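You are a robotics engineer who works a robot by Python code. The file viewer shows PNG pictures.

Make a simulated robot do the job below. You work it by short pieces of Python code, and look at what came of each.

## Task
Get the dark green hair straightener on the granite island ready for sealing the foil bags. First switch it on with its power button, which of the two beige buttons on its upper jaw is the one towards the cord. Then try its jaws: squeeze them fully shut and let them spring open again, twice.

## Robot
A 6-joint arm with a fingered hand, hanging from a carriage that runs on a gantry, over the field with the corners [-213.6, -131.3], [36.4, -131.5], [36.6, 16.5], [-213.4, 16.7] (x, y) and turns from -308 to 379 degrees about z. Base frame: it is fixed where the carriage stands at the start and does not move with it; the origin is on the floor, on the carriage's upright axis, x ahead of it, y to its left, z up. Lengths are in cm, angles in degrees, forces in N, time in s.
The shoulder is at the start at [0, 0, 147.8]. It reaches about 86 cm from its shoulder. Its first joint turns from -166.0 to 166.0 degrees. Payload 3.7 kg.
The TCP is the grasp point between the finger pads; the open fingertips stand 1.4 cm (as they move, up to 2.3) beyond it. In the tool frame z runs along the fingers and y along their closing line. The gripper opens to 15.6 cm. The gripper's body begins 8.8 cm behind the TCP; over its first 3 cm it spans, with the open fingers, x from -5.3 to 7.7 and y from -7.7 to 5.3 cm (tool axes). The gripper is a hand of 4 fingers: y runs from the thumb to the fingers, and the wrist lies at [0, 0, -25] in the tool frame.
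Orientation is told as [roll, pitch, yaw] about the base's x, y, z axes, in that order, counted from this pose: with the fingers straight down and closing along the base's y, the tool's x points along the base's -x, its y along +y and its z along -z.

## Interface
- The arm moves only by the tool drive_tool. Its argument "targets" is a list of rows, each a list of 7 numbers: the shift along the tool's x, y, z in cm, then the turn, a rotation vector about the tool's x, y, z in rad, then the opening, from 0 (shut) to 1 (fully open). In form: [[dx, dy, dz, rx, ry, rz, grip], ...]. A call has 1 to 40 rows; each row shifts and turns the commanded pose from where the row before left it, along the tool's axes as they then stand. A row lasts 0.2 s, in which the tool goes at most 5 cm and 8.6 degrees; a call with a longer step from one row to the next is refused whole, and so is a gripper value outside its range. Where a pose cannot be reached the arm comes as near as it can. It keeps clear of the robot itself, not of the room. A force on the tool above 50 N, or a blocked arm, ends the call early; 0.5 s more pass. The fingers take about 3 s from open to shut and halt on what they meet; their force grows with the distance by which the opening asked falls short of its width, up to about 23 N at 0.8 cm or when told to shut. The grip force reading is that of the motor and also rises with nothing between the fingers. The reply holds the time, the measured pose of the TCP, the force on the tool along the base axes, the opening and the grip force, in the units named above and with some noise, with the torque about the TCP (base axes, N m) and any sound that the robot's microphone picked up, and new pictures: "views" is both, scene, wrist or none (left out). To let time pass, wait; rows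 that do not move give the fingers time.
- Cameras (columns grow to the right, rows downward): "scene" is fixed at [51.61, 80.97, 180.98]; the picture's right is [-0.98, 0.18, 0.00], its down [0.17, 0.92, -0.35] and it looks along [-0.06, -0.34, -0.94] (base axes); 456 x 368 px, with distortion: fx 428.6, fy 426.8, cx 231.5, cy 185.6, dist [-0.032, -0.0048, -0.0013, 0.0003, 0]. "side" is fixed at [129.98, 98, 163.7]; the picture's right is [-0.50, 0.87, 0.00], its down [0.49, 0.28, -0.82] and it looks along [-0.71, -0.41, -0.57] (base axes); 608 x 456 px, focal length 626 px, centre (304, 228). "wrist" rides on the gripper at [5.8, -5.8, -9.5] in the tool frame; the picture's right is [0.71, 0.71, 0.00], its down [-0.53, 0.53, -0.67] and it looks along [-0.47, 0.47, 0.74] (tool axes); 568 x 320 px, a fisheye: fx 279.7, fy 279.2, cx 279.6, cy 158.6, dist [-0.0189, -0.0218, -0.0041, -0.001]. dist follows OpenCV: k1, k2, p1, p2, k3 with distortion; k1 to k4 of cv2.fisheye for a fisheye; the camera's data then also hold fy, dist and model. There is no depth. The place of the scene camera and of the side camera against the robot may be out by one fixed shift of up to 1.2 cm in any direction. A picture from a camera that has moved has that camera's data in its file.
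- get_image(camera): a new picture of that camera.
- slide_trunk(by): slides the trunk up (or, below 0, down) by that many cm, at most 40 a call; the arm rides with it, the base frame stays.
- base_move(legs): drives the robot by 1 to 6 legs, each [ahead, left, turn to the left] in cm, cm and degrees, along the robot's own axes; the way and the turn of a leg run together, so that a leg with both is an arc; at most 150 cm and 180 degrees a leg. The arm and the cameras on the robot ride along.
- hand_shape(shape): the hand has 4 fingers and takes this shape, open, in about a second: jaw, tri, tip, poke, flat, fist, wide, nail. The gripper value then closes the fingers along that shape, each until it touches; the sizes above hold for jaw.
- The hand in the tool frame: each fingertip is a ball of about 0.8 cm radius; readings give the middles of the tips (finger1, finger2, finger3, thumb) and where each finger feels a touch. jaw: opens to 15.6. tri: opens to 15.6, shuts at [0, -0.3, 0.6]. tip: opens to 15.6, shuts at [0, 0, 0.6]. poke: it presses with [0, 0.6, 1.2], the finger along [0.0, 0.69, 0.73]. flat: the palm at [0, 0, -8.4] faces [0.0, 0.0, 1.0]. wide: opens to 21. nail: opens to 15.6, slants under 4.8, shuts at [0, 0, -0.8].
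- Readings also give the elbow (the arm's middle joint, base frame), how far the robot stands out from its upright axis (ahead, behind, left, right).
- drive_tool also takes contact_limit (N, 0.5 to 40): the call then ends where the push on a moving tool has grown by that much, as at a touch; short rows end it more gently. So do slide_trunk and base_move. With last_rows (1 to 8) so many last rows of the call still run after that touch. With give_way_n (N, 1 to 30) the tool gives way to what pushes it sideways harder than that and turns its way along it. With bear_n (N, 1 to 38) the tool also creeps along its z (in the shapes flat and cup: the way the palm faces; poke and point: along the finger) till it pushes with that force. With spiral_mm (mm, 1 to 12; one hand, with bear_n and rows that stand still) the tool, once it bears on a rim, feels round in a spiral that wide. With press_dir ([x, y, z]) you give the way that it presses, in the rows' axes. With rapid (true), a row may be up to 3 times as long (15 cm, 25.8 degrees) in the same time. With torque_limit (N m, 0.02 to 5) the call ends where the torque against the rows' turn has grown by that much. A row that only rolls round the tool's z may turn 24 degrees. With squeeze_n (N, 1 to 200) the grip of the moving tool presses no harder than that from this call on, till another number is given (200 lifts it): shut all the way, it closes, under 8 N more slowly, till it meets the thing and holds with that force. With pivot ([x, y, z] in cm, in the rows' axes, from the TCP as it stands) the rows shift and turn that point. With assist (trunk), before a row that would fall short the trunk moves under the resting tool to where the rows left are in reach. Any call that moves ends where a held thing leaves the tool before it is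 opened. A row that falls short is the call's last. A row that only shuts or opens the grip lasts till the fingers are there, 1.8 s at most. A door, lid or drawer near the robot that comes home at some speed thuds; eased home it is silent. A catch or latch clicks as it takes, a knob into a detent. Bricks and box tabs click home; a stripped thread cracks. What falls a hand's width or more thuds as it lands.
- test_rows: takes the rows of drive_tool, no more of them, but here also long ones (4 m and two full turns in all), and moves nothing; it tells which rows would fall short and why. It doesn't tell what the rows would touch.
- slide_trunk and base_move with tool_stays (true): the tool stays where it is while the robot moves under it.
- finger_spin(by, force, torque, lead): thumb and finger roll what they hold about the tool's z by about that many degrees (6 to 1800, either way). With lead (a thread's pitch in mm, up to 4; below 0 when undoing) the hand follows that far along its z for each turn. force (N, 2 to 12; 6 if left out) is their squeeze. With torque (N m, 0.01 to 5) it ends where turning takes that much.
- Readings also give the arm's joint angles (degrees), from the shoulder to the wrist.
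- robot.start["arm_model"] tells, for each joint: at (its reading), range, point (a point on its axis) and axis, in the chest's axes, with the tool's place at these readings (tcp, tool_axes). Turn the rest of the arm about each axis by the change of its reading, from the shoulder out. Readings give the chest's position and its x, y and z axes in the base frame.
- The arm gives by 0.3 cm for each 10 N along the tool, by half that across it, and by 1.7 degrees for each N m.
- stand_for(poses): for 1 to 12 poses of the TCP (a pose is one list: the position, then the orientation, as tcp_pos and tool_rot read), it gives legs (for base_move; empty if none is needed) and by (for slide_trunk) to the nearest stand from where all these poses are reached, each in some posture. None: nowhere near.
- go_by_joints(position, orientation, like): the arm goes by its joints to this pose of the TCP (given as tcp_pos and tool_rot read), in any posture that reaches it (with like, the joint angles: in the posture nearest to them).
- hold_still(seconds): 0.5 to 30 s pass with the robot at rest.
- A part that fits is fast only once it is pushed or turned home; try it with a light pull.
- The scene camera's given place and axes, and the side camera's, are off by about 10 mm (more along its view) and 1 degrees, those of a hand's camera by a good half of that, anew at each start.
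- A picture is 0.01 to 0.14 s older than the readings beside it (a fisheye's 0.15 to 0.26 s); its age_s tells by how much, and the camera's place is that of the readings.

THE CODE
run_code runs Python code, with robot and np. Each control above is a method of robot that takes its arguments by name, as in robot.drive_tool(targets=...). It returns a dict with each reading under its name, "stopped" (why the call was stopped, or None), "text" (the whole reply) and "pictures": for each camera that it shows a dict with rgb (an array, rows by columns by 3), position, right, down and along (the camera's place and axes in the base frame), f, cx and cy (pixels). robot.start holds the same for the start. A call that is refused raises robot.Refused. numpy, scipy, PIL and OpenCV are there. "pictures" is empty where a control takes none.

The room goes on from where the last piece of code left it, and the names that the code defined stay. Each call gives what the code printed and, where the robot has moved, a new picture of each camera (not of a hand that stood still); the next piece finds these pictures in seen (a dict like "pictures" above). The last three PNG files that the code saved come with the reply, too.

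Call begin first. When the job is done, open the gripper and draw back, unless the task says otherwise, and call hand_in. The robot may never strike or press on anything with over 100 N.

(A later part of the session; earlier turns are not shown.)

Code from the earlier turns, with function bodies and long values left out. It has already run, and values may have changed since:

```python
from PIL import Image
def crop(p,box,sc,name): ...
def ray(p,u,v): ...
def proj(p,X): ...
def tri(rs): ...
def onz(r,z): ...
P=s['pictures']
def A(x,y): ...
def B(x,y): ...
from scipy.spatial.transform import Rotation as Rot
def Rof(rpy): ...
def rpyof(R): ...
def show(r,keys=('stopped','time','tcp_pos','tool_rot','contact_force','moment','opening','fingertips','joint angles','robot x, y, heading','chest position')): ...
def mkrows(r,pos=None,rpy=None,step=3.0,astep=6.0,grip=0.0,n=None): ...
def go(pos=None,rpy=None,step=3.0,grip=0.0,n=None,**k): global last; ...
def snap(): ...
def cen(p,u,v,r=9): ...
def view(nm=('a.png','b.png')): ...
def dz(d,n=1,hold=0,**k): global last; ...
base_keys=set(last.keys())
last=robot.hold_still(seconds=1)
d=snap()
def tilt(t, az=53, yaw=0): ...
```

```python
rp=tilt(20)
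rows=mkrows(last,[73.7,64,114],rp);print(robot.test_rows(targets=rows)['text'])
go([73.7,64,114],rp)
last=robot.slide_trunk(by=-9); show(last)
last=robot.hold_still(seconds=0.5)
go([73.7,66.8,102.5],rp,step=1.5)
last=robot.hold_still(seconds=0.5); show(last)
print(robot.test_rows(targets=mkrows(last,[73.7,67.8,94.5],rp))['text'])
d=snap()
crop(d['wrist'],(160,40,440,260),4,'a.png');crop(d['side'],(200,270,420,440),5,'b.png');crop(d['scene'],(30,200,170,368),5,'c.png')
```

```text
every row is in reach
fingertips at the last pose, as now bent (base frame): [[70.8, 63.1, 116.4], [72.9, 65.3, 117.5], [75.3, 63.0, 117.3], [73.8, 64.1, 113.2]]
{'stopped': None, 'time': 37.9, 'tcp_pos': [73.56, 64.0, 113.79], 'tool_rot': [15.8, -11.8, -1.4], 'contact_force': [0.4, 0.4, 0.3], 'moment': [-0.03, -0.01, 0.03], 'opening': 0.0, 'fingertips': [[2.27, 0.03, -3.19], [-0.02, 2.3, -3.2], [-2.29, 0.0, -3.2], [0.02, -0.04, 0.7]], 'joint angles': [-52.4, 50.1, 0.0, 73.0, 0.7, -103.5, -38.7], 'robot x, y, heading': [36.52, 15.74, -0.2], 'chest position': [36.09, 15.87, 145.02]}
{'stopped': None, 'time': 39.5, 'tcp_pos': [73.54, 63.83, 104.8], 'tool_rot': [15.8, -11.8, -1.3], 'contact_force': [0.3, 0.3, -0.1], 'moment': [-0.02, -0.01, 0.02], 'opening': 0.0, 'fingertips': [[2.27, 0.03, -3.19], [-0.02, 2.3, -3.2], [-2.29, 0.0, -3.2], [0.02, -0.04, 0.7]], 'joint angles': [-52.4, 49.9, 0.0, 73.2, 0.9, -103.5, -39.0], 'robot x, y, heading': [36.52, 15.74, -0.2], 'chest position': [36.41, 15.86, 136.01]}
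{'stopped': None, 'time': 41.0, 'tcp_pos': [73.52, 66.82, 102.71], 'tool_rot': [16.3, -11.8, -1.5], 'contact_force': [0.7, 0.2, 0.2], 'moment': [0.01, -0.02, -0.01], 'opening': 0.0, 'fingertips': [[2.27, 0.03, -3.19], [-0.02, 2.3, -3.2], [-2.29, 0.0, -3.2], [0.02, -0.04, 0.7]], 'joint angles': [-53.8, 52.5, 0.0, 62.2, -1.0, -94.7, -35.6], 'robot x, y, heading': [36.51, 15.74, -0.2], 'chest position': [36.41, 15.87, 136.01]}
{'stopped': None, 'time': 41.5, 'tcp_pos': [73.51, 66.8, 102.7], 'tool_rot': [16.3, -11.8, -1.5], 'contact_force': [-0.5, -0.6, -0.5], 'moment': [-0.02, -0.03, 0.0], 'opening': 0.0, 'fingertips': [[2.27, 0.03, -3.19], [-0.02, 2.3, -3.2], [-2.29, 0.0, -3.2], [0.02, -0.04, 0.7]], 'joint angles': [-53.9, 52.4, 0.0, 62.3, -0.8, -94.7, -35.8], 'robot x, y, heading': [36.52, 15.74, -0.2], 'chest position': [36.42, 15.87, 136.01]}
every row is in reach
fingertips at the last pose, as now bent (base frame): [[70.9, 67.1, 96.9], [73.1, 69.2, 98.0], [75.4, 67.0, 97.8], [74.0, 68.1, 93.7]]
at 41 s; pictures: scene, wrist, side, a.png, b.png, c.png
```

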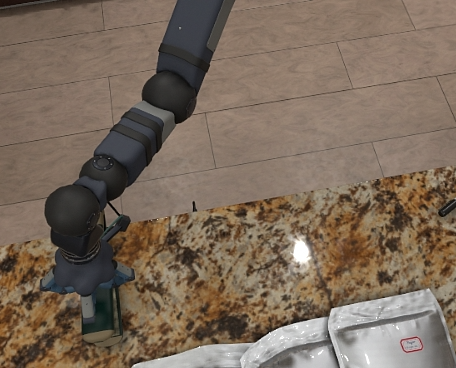

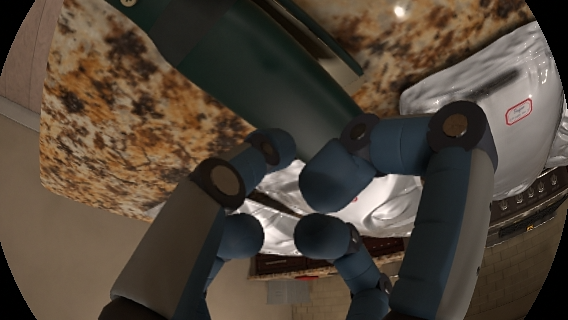

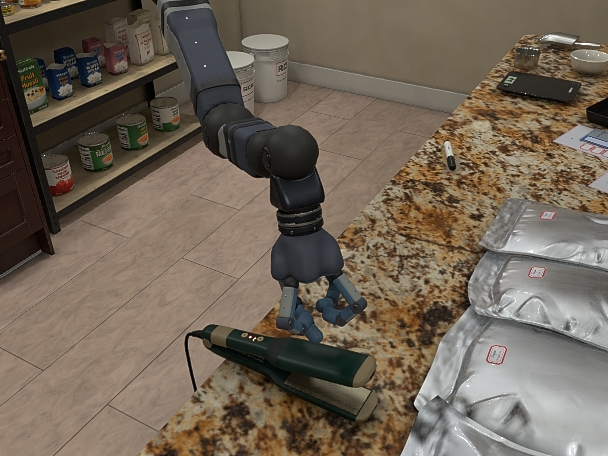

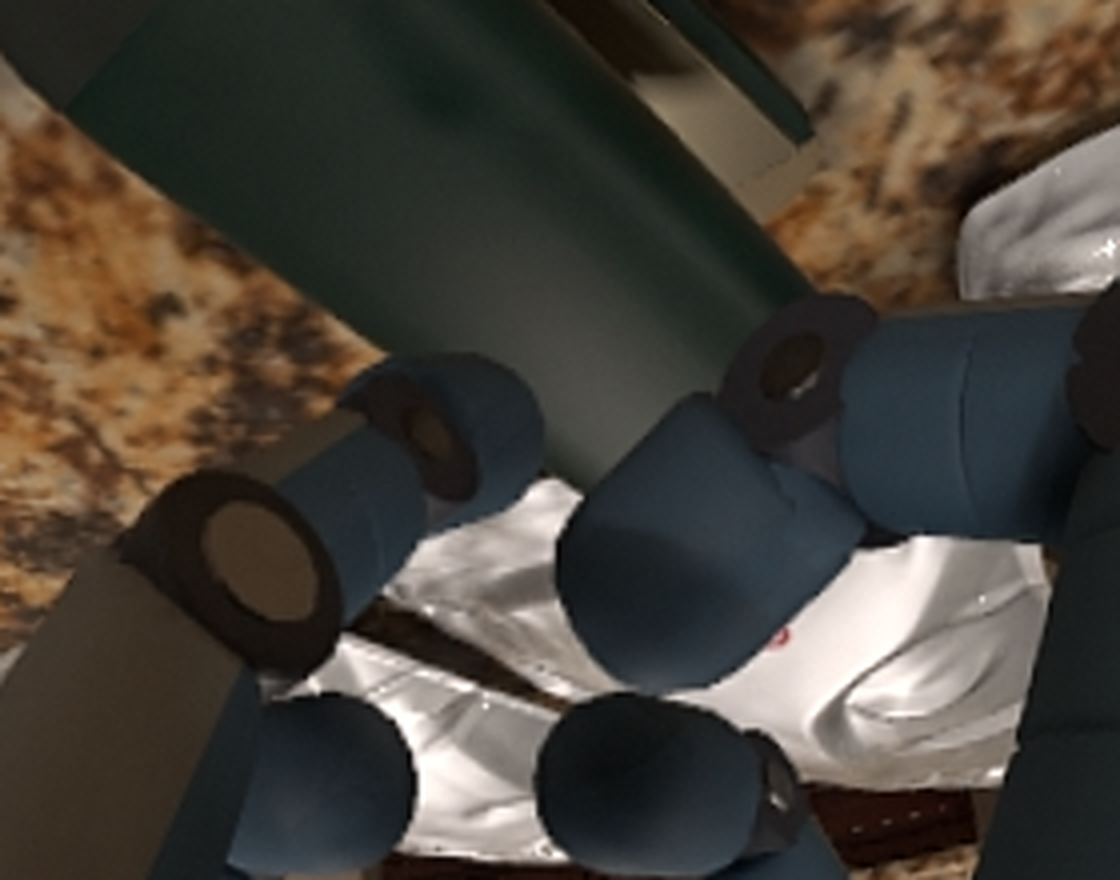

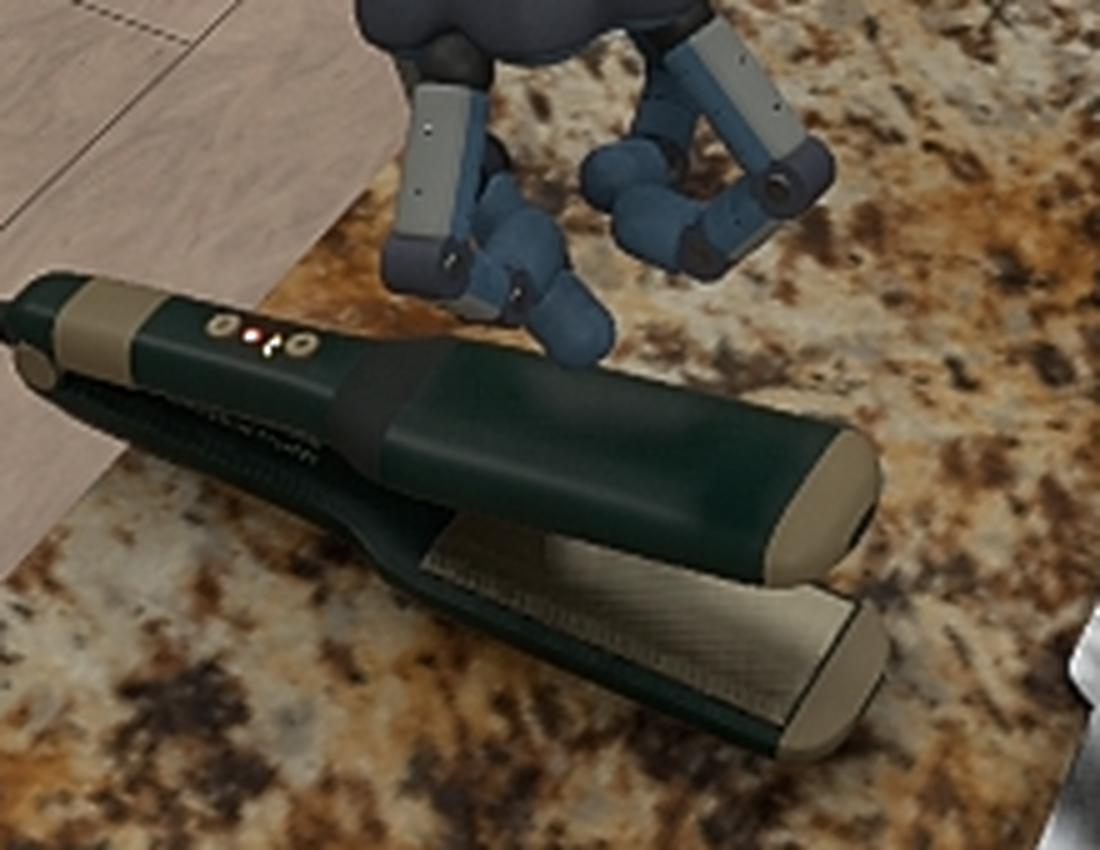

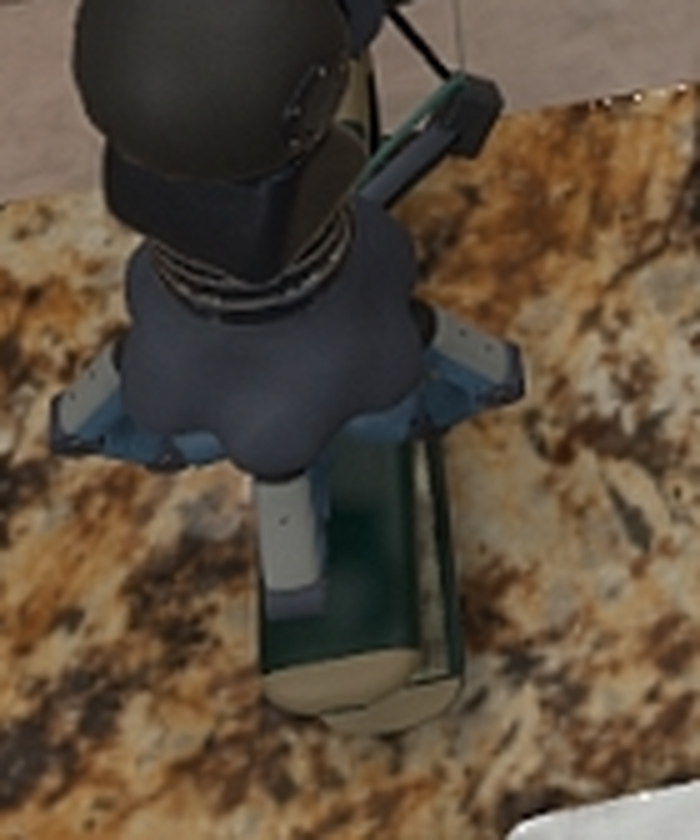

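```python
Rt=Rof(rp)
def mv(v,n=1,hold=0,**k):
    global last
    t=Rt.T@np.array(v,float)/n
    rows=[[*map(float,t),0,0,0,0.]]*n+[[0,0,0,0,0,0,0.]]*hold
    last=robot.drive_tool(targets=rows,**k)
    print({k:last.get(k) for k in ('stopped','time','tcp_pos','contact_force','mean force','heard','touch') if last.get(k) is not None},last['fingertips'][3])
    return last
mv([0.2,0,-1.0],2,2,contact_limit=3)
for i in range(8):
    mv([0,0,-0.35],1,2,contact_limit=4)
    if last['stopped'] or last.get('touch'): break
ztouch=last['tcp_pos'][2]
for i in range(3):
    mv([0,0.13,-0.5],2,2,contact_limit=6)
    if last['stopped']: break
d=snap()
crop(d['side'],(180,270,420,440),5,'b.png')
```

```text
{'time': 42.4, 'tcp_pos': [73.75, 66.77, 101.42], 'contact_force': [0.2, 0.3, 0.2], 'mean force': [0.24, -0.08, 0.25]} [0.02, -0.04, 0.7]
{'time': 43.2, 'tcp_pos': [73.87, 66.78, 101.16], 'contact_force': [0.3, 0.2, -0.4], 'mean force': [-0.02, 0.54, -0.36]} [0.02, -0.04, 0.7]
{'time': 44.0, 'tcp_pos': [73.82, 66.88, 100.74], 'contact_force': [-0.2, 1.1, 0.0], 'mean force': [0.71, 0.3, -0.39]} [0.02, -0.04, 0.7]
{'time': 44.8, 'tcp_pos': [73.86, 66.9, 100.44], 'contact_force': [0.6, 0.2, 0.4], 'mean force': [0.08, -0.37, -0.04]} [0.02, -0.04, 0.7]
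{'time': 45.6, 'tcp_pos': [73.72, 66.92, 100.27], 'contact_force': [-0.2, -0.9, 0.4], 'mean force': [-0.04, -0.37, 1.29], 'touch': [None, None, None, [0.48, 0.14, 1.53]]} [-0.03, 0.02, 0.62]
{'time': 46.7, 'tcp_pos': [73.8, 67.0, 99.74], 'contact_force': [0.0, -0.4, 2.0], 'mean force': [0.12, -0.91, 1.57], 'touch': [None, None, None, [0.5, 0.11, 1.48]]} [-0.03, 0.02, 0.62]
{'time': 47.7, 'tcp_pos': [73.9, 67.16, 99.24], 'contact_force': [-0.3, 0.9, 1.2], 'mean force': [0.11, -0.04, 1.82], 'touch': [None, None, None, [0.49, 0.12, 1.47]]} [-0.04, 0.14, 0.63]
{'time': 48.7, 'tcp_pos': [73.89, 67.22, 98.66], 'contact_force': [-0.1, 0.4, 1.5], 'mean force': [-0.53, 0.23, 1.9], 'touch': [None, None, None, [0.57, 0.07, 1.51]]} [0.01, 0.03, 0.61]
at 49 s; pictures: scene, wrist, side, b.png
```

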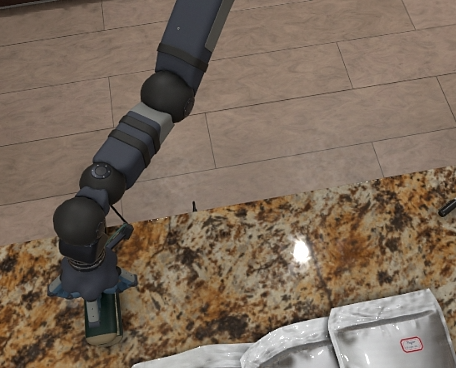

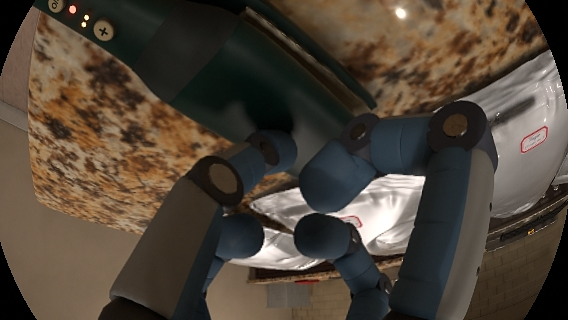

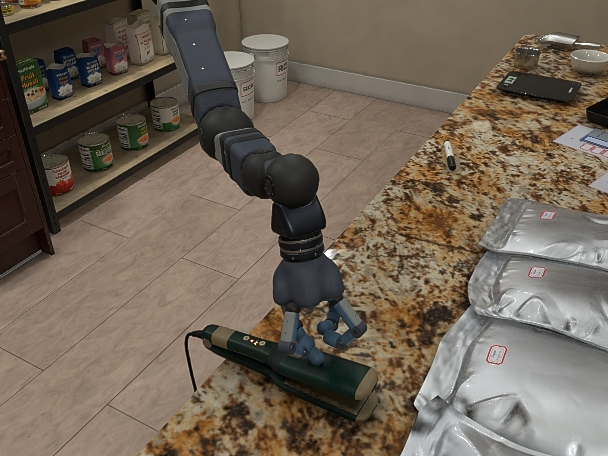

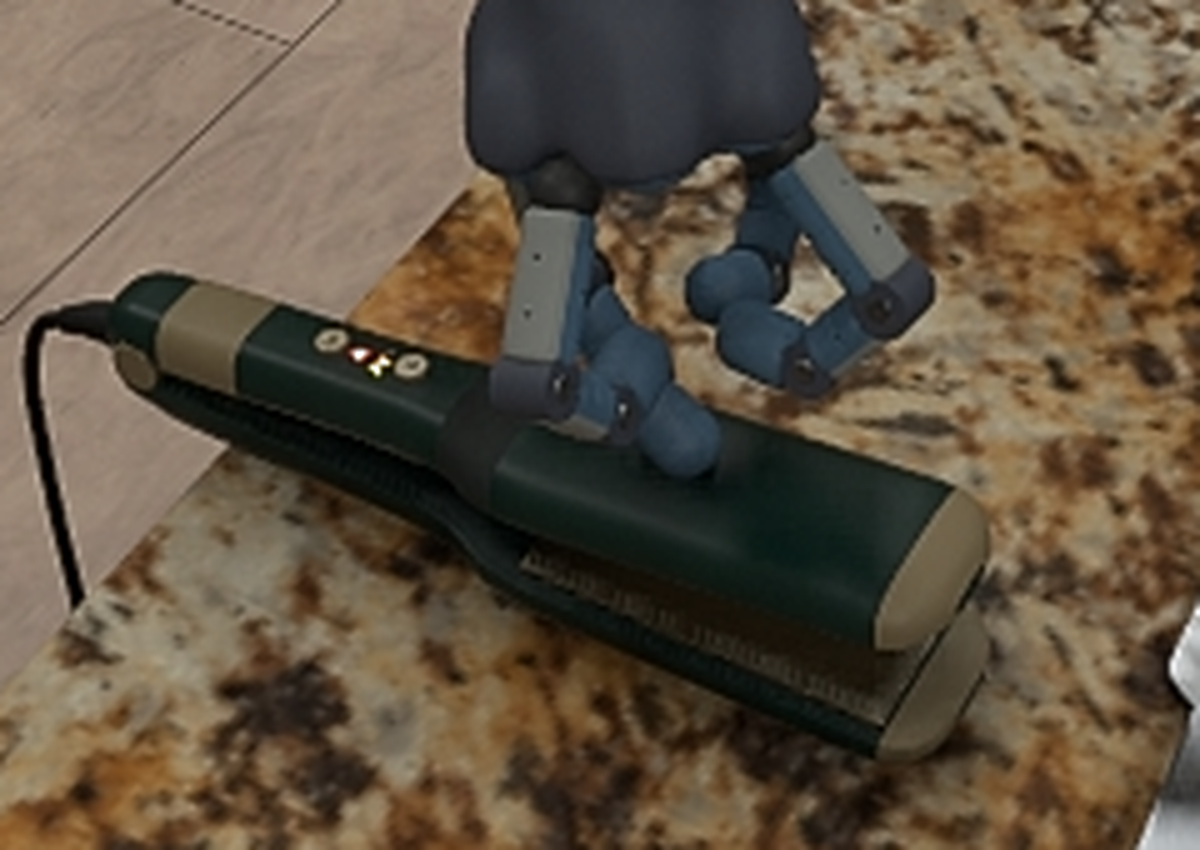

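```python
def press_on():
    for i in range(14):
        f=last.get('mean force',last['contact_force'])[2]
        s_=0.35 if f<3.5 else 0.15
        mv([0,0.16*s_ if f<3.5 else 0,-s_],1,2,contact_limit=8)
        if last['stopped'] or last.get('mean force',last['contact_force'])[2]>9: break
press_on()
d=snap()
crop(d['side'],(180,270,420,440),5,'b.png');crop(d['wrist'],(40,0,440,220),3,'a.png')
```

```text
{'time': 49.5, 'tcp_pos': [73.82, 67.25, 98.17], 'contact_force': [-1.1, -0.1, 1.6], 'mean force': [-0.09, 0.59, 2.23], 'touch': [None, None, None, [0.47, 0.07, 1.54]]} [0.01, 0.03, 0.61]
{'time': 50.3, 'tcp_pos': [73.88, 67.34, 98.07], 'contact_force': [1.4, 0.4, 2.0], 'mean force': [0.3, -0.08, 2.27], 'touch': [None, None, None, [0.55, 0.04, 1.6]]} [0.01, 0.03, 0.61]
{'time': 51.2, 'tcp_pos': [73.79, 67.34, 97.77], 'contact_force': [0.6, 0.1, 3.0], 'mean force': [0.51, 0.4, 2.3], 'heard': 'click', 'touch': [None, None, None, [0.5, 0.04, 1.59]]} [0.01, 0.03, 0.61]
{'time': 52.0, 'tcp_pos': [73.86, 67.38, 97.28], 'contact_force': [0.1, -0.8, 2.1], 'mean force': [0.38, -0.08, 2.36], 'touch': [None, None, None, [0.5, 0.0, 1.54]]} [0.01, 0.03, 0.61]
{'time': 52.8, 'tcp_pos': [73.7, 67.53, 97.06], 'contact_force': [-1.0, -0.3, 2.9], 'mean force': [-0.49, -0.68, 2.59], 'touch': [None, None, None, [0.5, -0.04, 1.64]]} [0.01, 0.03, 0.61]
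{'time': 53.6, 'tcp_pos': [73.83, 67.58, 96.66], 'contact_force': [0.0, -0.5, 2.6], 'mean force': [-0.45, -0.68, 2.47], 'touch': [None, None, None, [0.52, 0.07, 1.61]]} [0.01, 0.03, 0.61]
{'time': 54.4, 'tcp_pos': [73.81, 67.61, 96.28], 'contact_force': [-0.4, -1.1, 3.8], 'mean force': [-0.16, -1.59, 4.19], 'touch': [None, None, None, [0.44, 0.24, 1.56]]} [-0.02, 0.11, 0.58]
{'time': 55.2, 'tcp_pos': [73.82, 67.64, 96.28], 'contact_force': [-0.4, -2.3, 6.4], 'mean force': [-0.6, -1.86, 4.87], 'touch': [None, None, None, [0.55, 0.2, 1.49]]} [-0.02, 0.11, 0.58]
{'time': 56.0, 'tcp_pos': [73.85, 67.61, 96.24], 'contact_force': [-1.0, -2.4, 8.8], 'mean force': [-1.73, -2.23, 8.99], 'touch': [None, None, None, [0.54, 0.17, 1.5]]} [-0.02, 0.21, 0.55]
{'time': 57.1, 'tcp_pos': [73.93, 67.65, 96.36], 'contact_force': [-2.4, -3.8, 12.0], 'mean force': [-2.33, -2.89, 10.72], 'touch': [None, None, None, [0.52, 0.21, 1.53]]} [-0.01, 0.05, 0.54]
at 57 s; pictures: scene, wrist, side, b.png, a.png
```

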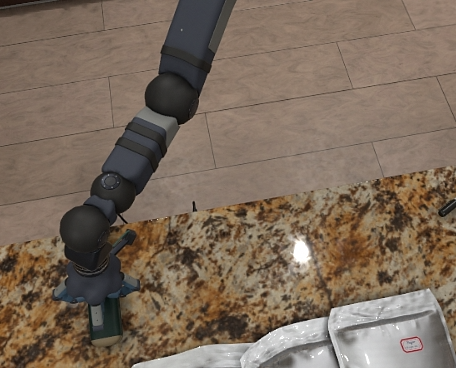

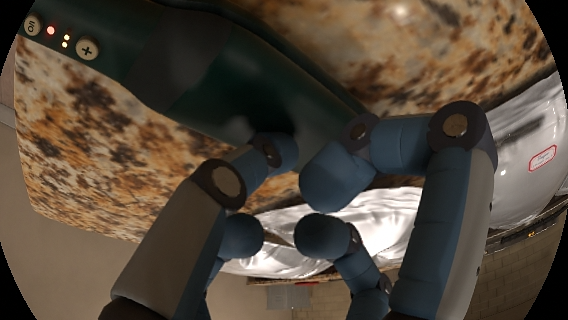

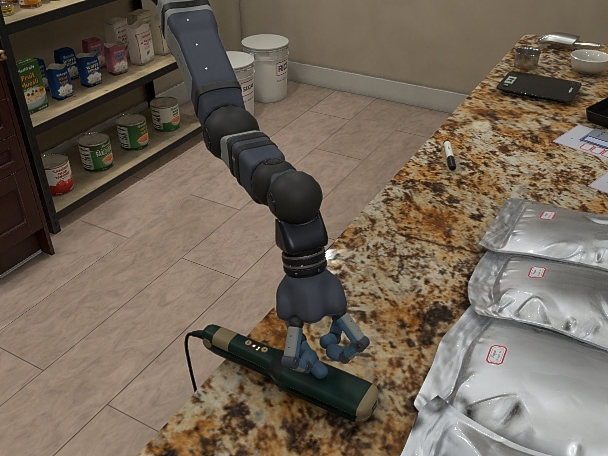

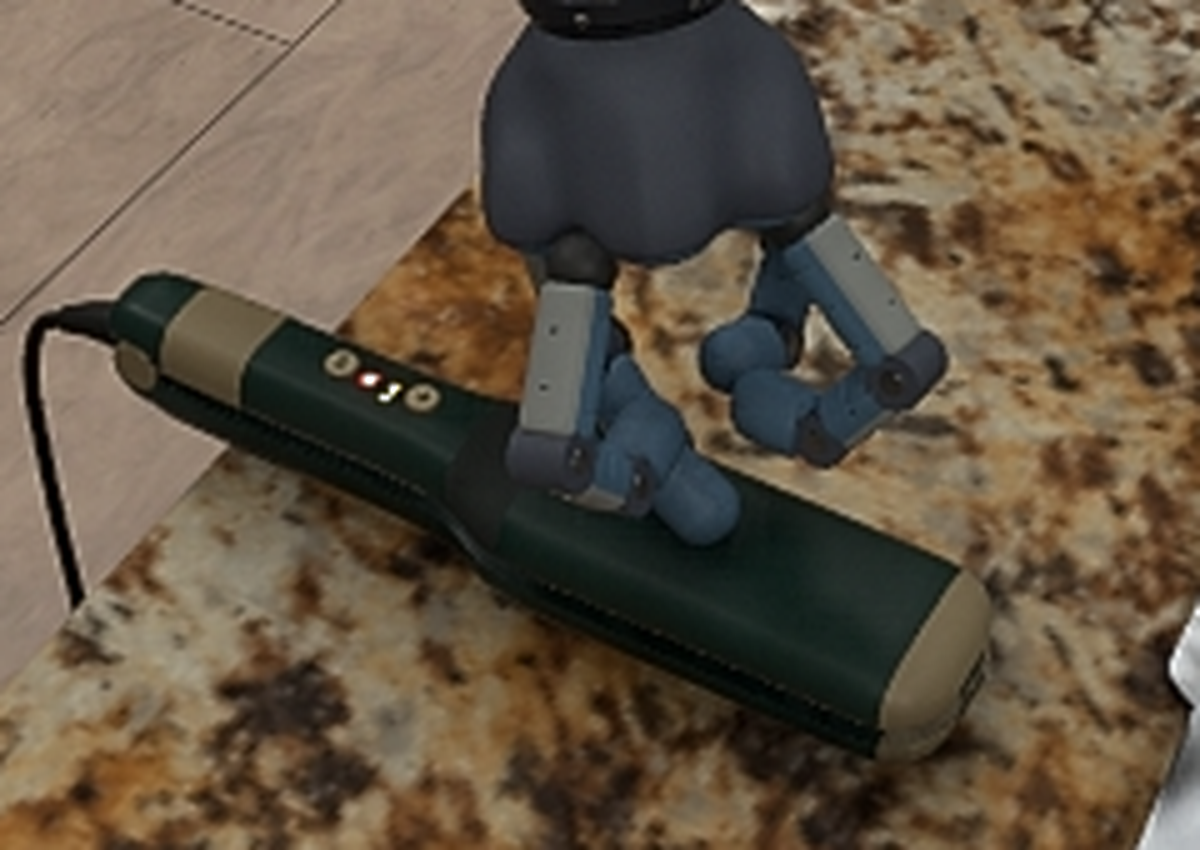

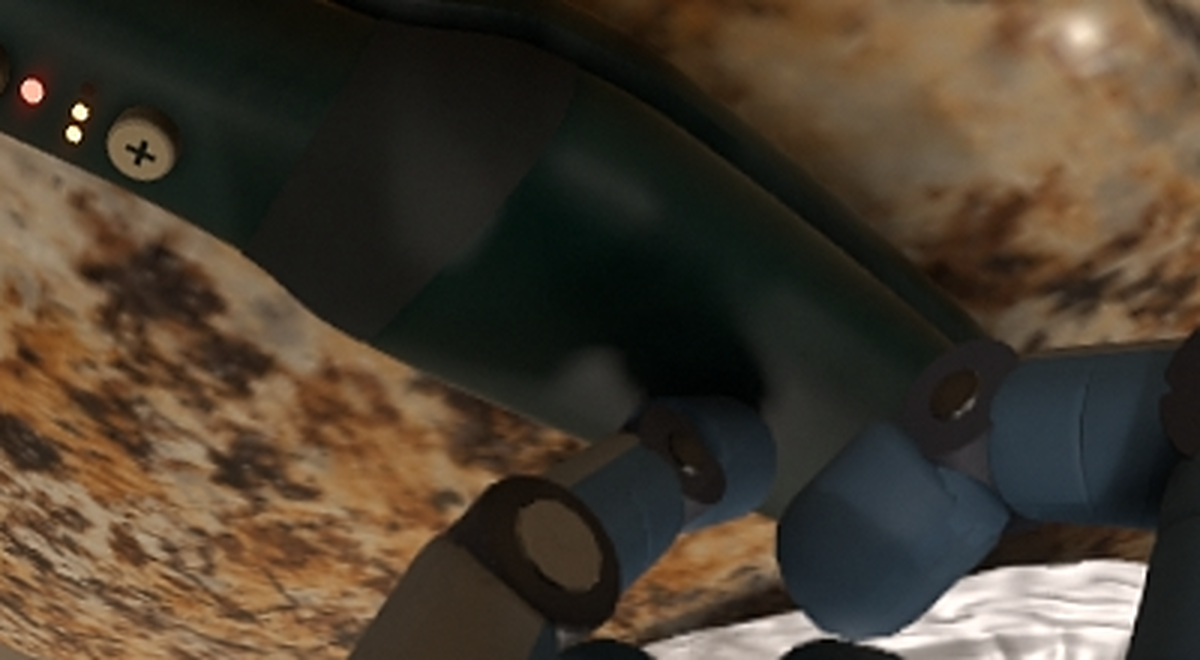

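```python
mv([0,0,0.6],1,0)
mv([0,-0.8,4.2],4,0)
mv([0,0,1.5],1,4)
d=snap()
crop(d['side'],(180,270,420,440),5,'b.png');crop(d['wrist'],(40,0,440,220),3,'a.png')
```

```text
{'time': 57.8, 'tcp_pos': [73.92, 67.77, 96.62], 'contact_force': [0.1, 1.1, 4.6], 'touch': [None, None, None, [0.6, -0.2, 1.72]]} [-0.03, -0.23, 0.74]
{'time': 59.3, 'tcp_pos': [73.93, 66.68, 100.52], 'contact_force': [0.5, -0.4, 0.1]} [-0.04, -0.38, 0.8]
{'time': 60.4, 'tcp_pos': [73.76, 66.8, 101.95], 'contact_force': [-1.2, 0.3, -0.4], 'mean force': [0.25, -0.03, -0.15]} [-0.05, 0.03, 0.7]
at 60 s; pictures: scene, wrist, side, b.png, a.png
```

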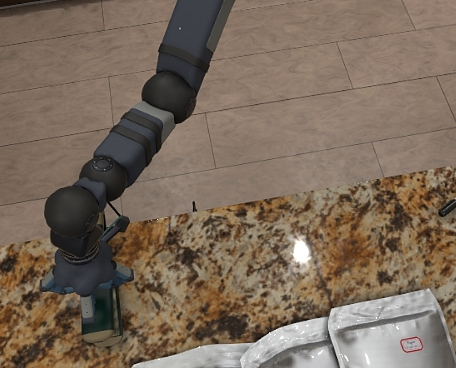

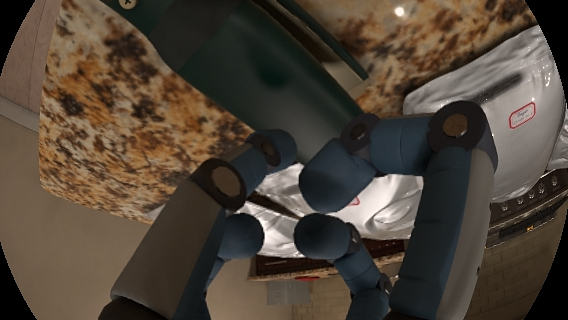

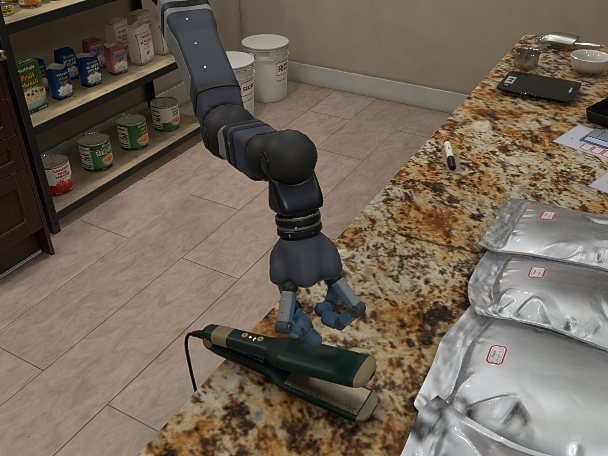

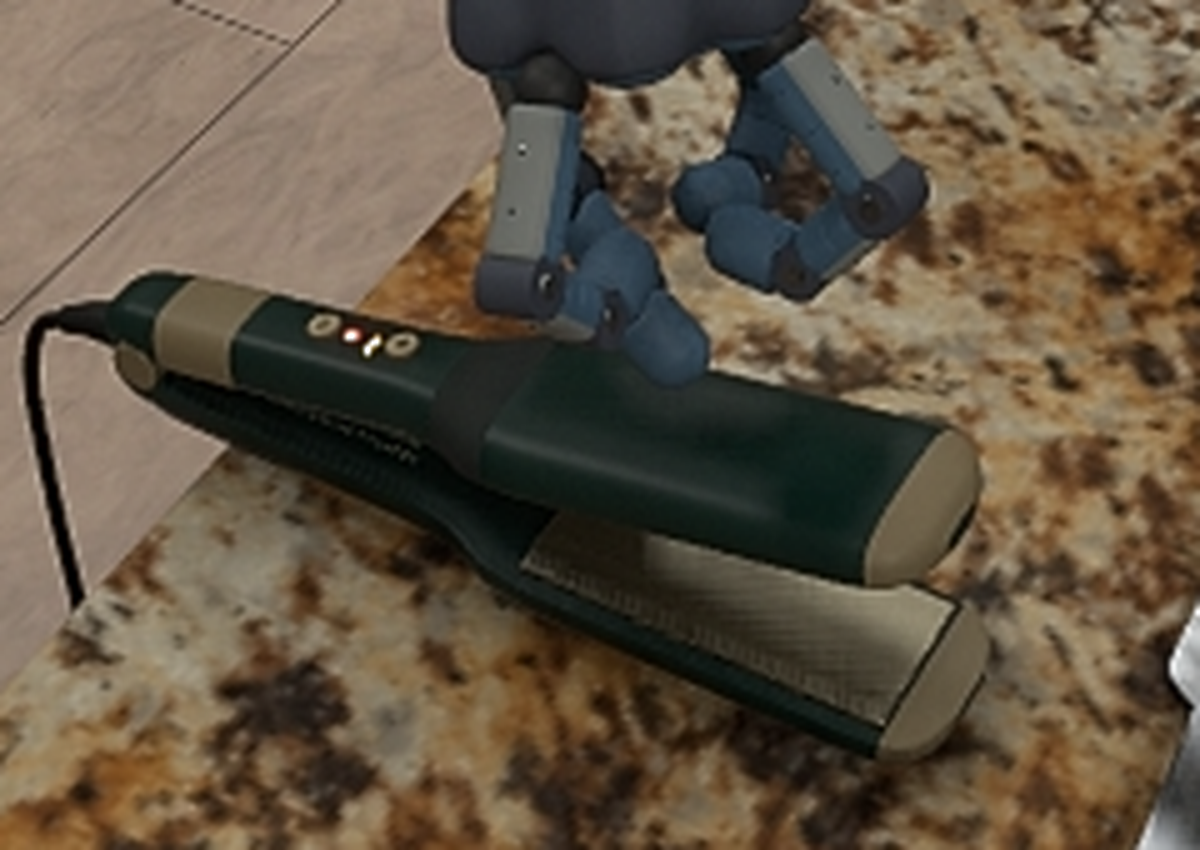

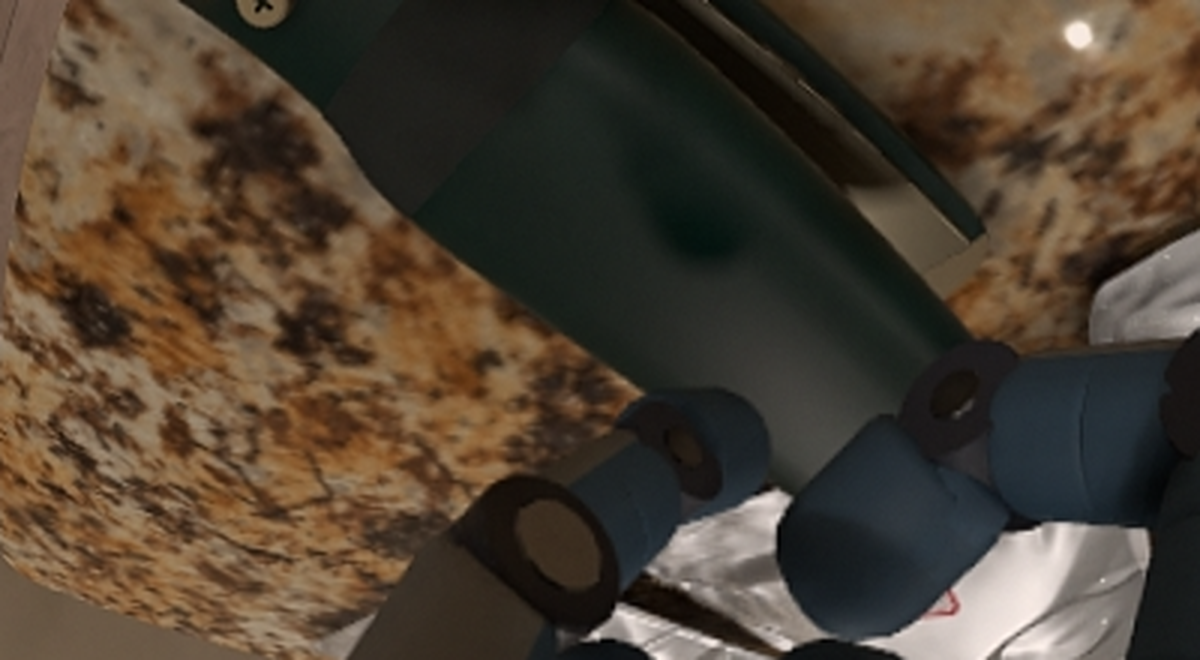

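```python
mv([0,0.05,-1.6],3,0,contact_limit=6)
mv([0,0.65,-3.3],8,2,contact_limit=6)
press_on()
d=snap()
crop(d['side'],(180,270,420,440),5,'b.png')
```

```text
{'time': 61.4, 'tcp_pos': [73.79, 67.0, 100.46], 'contact_force': [-0.3, 0.6, 1.0]} [-0.05, 0.03, 0.7]
{'time': 63.7, 'tcp_pos': [74.0, 67.57, 97.24], 'contact_force': [-0.6, -0.4, 1.9], 'mean force': [0.06, 0.21, 2.47], 'heard': 'click', 'touch': [None, None, None, [0.51, 0.13, 1.54]]} [-0.03, 0.1, 0.59]
{'time': 64.4, 'tcp_pos': [73.85, 67.68, 96.9], 'contact_force': [0.4, 0.0, 2.6], 'mean force': [0.44, 0.19, 2.55], 'touch': [None, None, None, [0.49, 0.13, 1.54]]} [-0.04, 0.0, 0.62]
{'time': 65.2, 'tcp_pos': [73.92, 67.69, 96.52], 'contact_force': [-0.4, -0.5, 3.0], 'mean force': [-0.02, 0.04, 2.65], 'touch': [None, None, None, [0.53, 0.12, 1.52]]} [-0.04, 0.0, 0.62]
{'time': 66.0, 'tcp_pos': [73.91, 67.64, 96.42], 'contact_force': [-0.8, -2.3, 5.5], 'mean force': [-0.62, -2.42, 6.98], 'touch': [None, None, None, [0.49, 0.21, 1.5]]} [-0.03, 0.13, 0.57]
{'time': 66.9, 'tcp_pos': [73.98, 67.71, 96.23], 'contact_force': [-1.0, -3.1, 8.9], 'mean force': [-1.37, -3.01, 8.43], 'touch': [None, None, None, [0.55, 0.31, 1.38]]} [0.0, 0.19, 0.52]
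{'time': 67.7, 'tcp_pos': [73.93, 67.77, 96.38], 'contact_force': [-2.6, -3.7, 11.2], 'mean force': [-1.89, -3.5, 11.08], 'touch': [None, None, None, [0.47, 0.26, 1.35]]} [0.0, 0.19, 0.52]
at 68 s; pictures: scene, wrist, side, b.png
```

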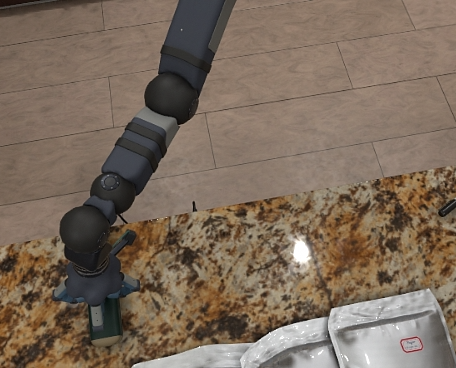

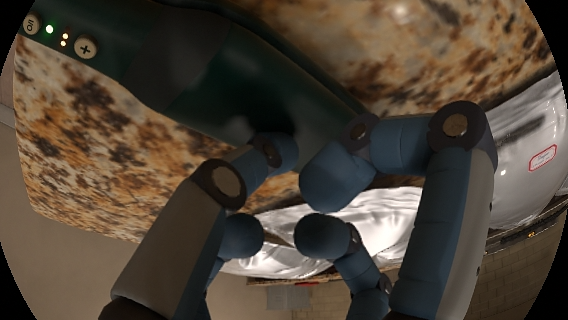

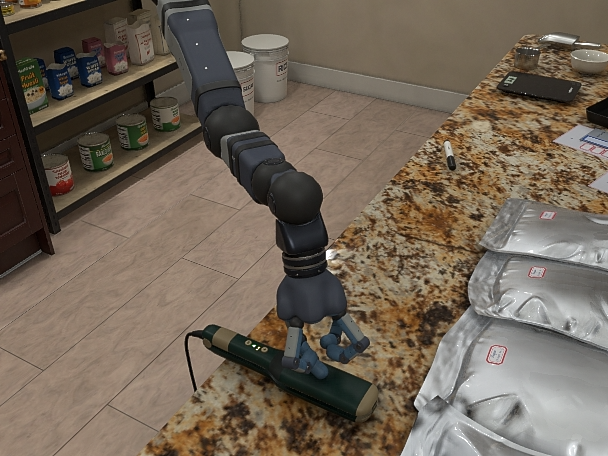

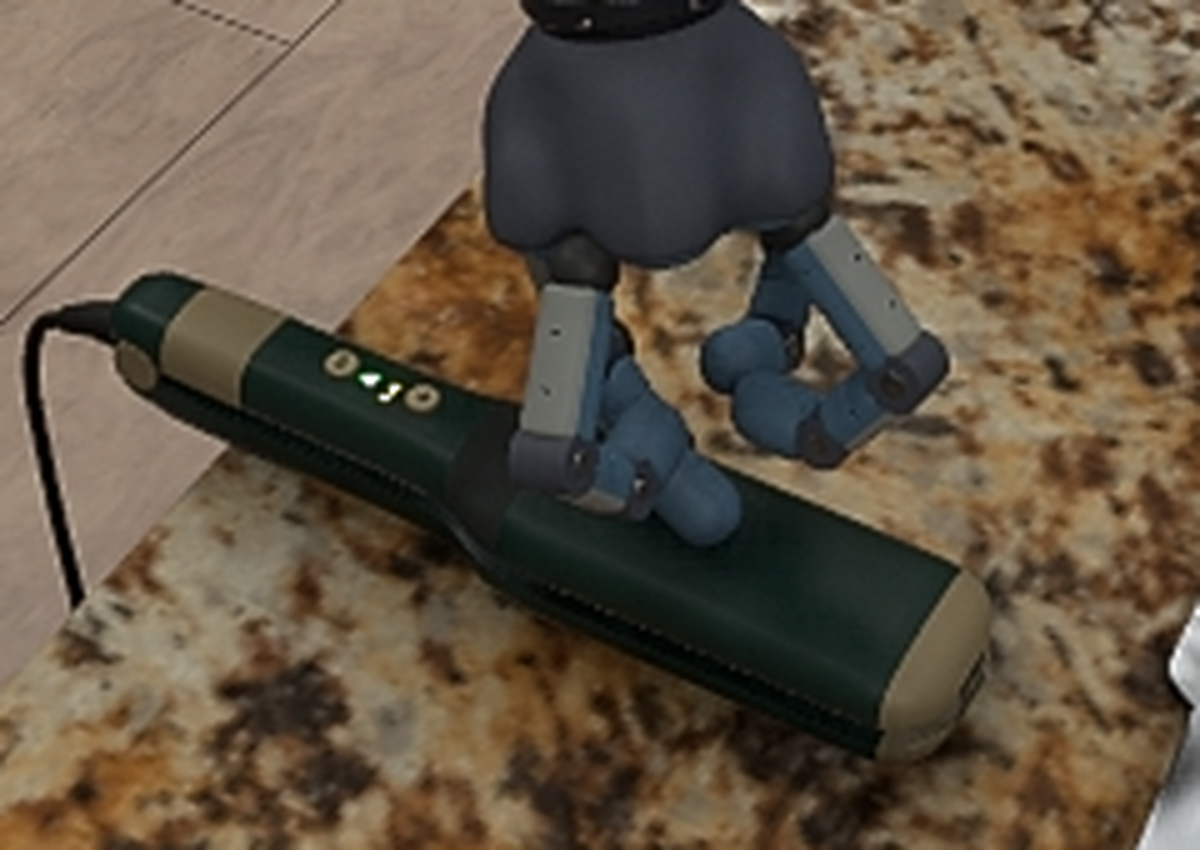

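```python
mv([0,0,0.6],1,0)
mv([0,-0.8,4.2],4,0)
mv([0,0,2.5],2,3)
last=robot.slide_trunk(by=16); show(last)
last=robot.hold_still(seconds=0.5)
go([68,52,113],[0,0,0])
last=robot.base_move(legs=[[-15,-10,0]]); show(last)
last=robot.hand_shape(shape='jaw')
last=robot.hold_still(seconds=2); show(last)
d=snap()
crop(d['side'],(170,300,400,440),5,'b.png');crop(d['scene'],(50,170,170,368),5,'a.png')
df=np.abs(d['side']['rgb'].astype(int)-P['side']['rgb'].astype(int)).max(2)
Image.fromarray(np.clip(df*3,0,255).astype(np.uint8)).save('c.png')
```

```text
{'time': 68.3, 'tcp_pos': [73.95, 67.94, 96.52], 'contact_force': [0.7, 1.2, 4.2], 'touch': [None, None, None, [0.43, -0.2, 1.68]]} [0.0, -0.2, 0.85]
{'time': 69.6, 'tcp_pos': [73.86, 66.99, 100.53], 'contact_force': [0.3, -0.2, -0.2]} [0.0, -0.14, 0.7]
{'time': 70.7, 'tcp_pos': [73.96, 66.93, 103.02], 'contact_force': [0.6, 0.4, 1.3], 'mean force': [-0.24, -0.18, -0.05]} [0.03, -0.01, 0.65]
{'stopped': None, 'time': 73.2, 'tcp_pos': [73.85, 66.78, 119.08], 'tool_rot': [16.4, -11.8, -1.6], 'contact_force': [0.4, -0.5, -0.8], 'moment': [-0.01, 0.05, 0.01], 'opening': 0.0, 'fingertips': [[2.27, 0.03, -3.19], [-0.02, 2.3, -3.2], [-2.29, 0.0, -3.2], [0.03, -0.01, 0.65]], 'joint angles': [-60.2, 61.3, 0.0, 47.2, 58.2, -87.3, -88.7], 'robot x, y, heading': [36.52, 15.74, -0.2], 'chest position': [36.17, 15.89, 151.74]}
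{'stopped': None, 'time': 74.5, 'tcp_pos': [72.09, 62.5, 116.99], 'tool_rot': [11.7, -8.4, -0.5], 'contact_force': [0.4, 0.5, -0.1], 'moment': [0.02, -0.01, 0.01], 'opening': 0.0, 'fingertips': [[2.27, 0.03, -3.19], [-0.02, 2.3, -3.2], [-2.29, 0.0, -3.2], [0.03, -0.01, 0.65]], 'joint angles': [-60.2, 63.6, 0.0, 40.5, 84.9, -88.5, -115.3], 'robot x, y, heading': [36.52, 15.74, -0.2], 'chest position': [36.17, 15.9, 151.74]}
{'stopped': None, 'time': 76.1, 'tcp_pos': [57.35, 52.3, 116.91], 'tool_rot': [11.0, -8.4, -0.7], 'contact_force': [-0.6, 0.3, -0.5], 'moment': [0.04, -0.04, 0.02], 'opening': 0.0, 'fingertips': [[2.27, 0.03, -3.19], [-0.02, 2.3, -3.2], [-2.29, 0.0, -3.2], [0.03, -0.01, 0.65]], 'joint angles': [-60.3, 64.0, 0.0, 39.6, 84.2, -88.3, -114.5], 'robot x, y, heading': [21.24, 5.93, -0.1], 'chest position': [21.22, 5.99, 151.81]}
{'stopped': None, 'time': 79.0, 'tcp_pos': [57.26, 52.23, 117.0], 'tool_rot': [11.0, -8.4, -0.7], 'contact_force': [-0.7, 0.5, 0.8], 'moment': [0.01, 0.0, 0.03], 'opening': 15.54, 'fingertips': [[8.61, -0.08, 0.66], [-0.02, 8.68, 0.53], [-8.58, -0.01, 0.57], [0.0, -8.54, 0.66]], 'joint angles': [-60.3, 64.0, 0.0, 39.5, 84.1, -88.4, -114.5], 'robot x, y, heading': [21.19, 5.9, -0.1], 'chest position': [21.17, 5.96, 151.81]}
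at 79 s; pictures: scene, wrist, side, b.png, a.png, c.png
```

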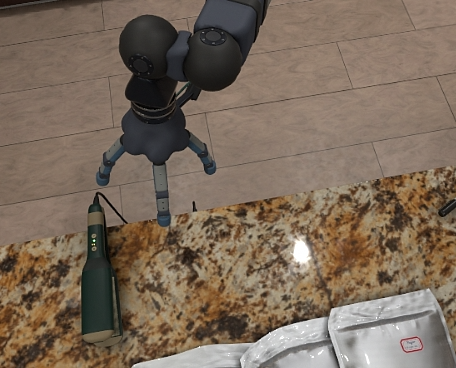

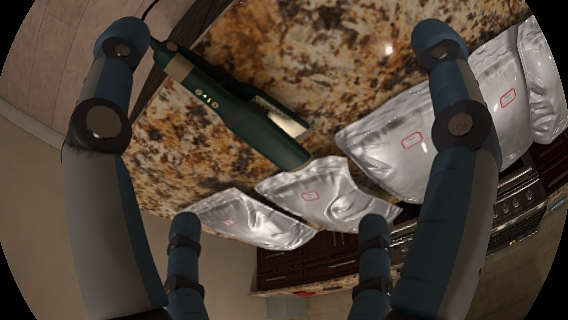

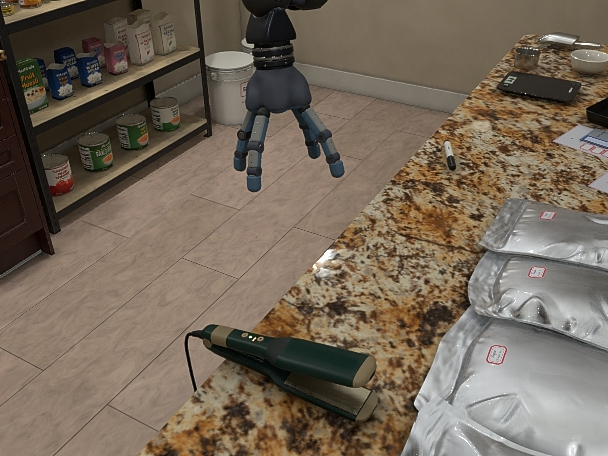

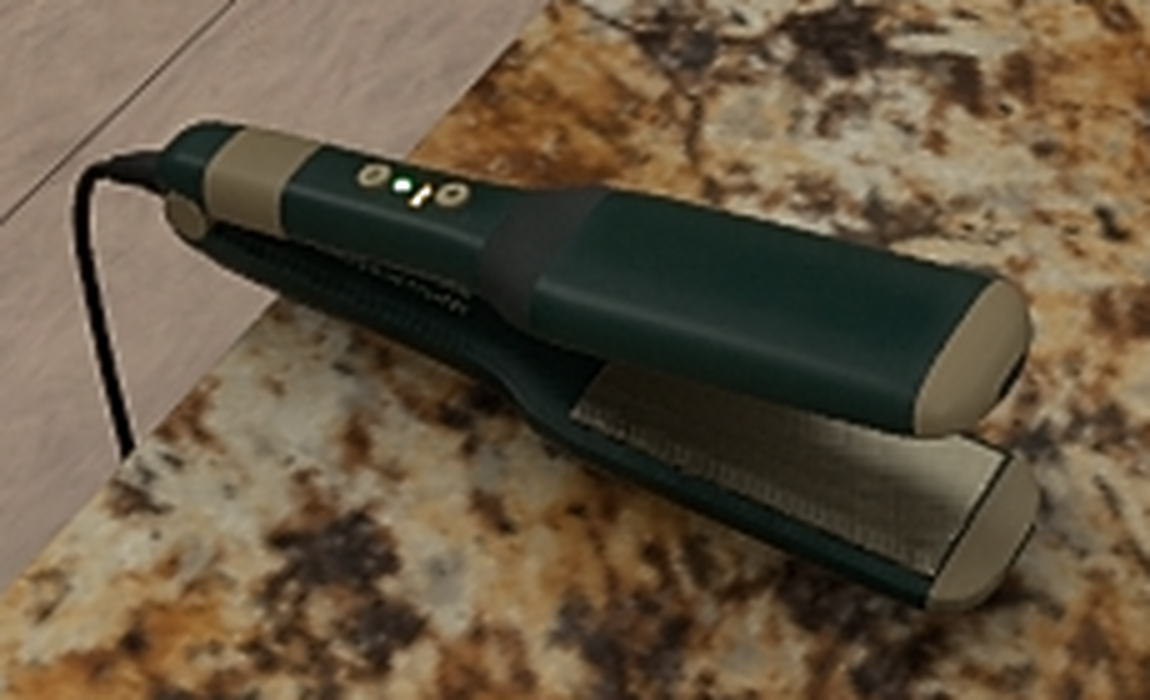

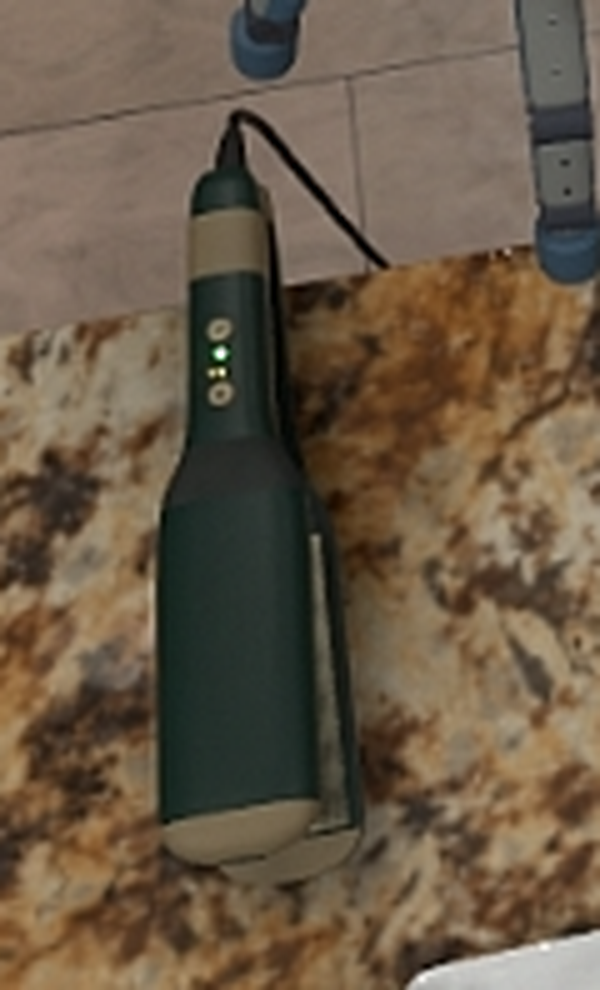

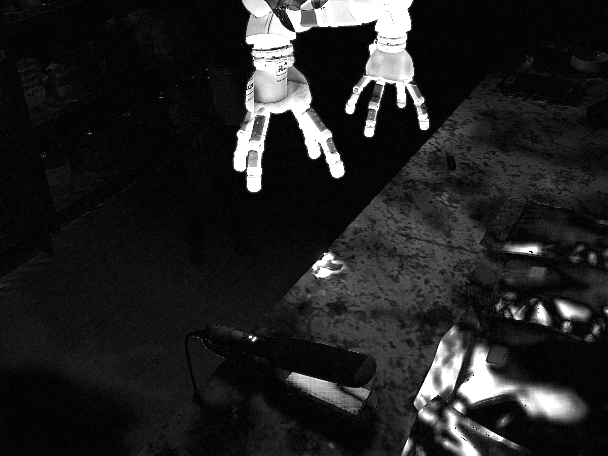

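Request:
hand_in()

```text
Handed in.
```

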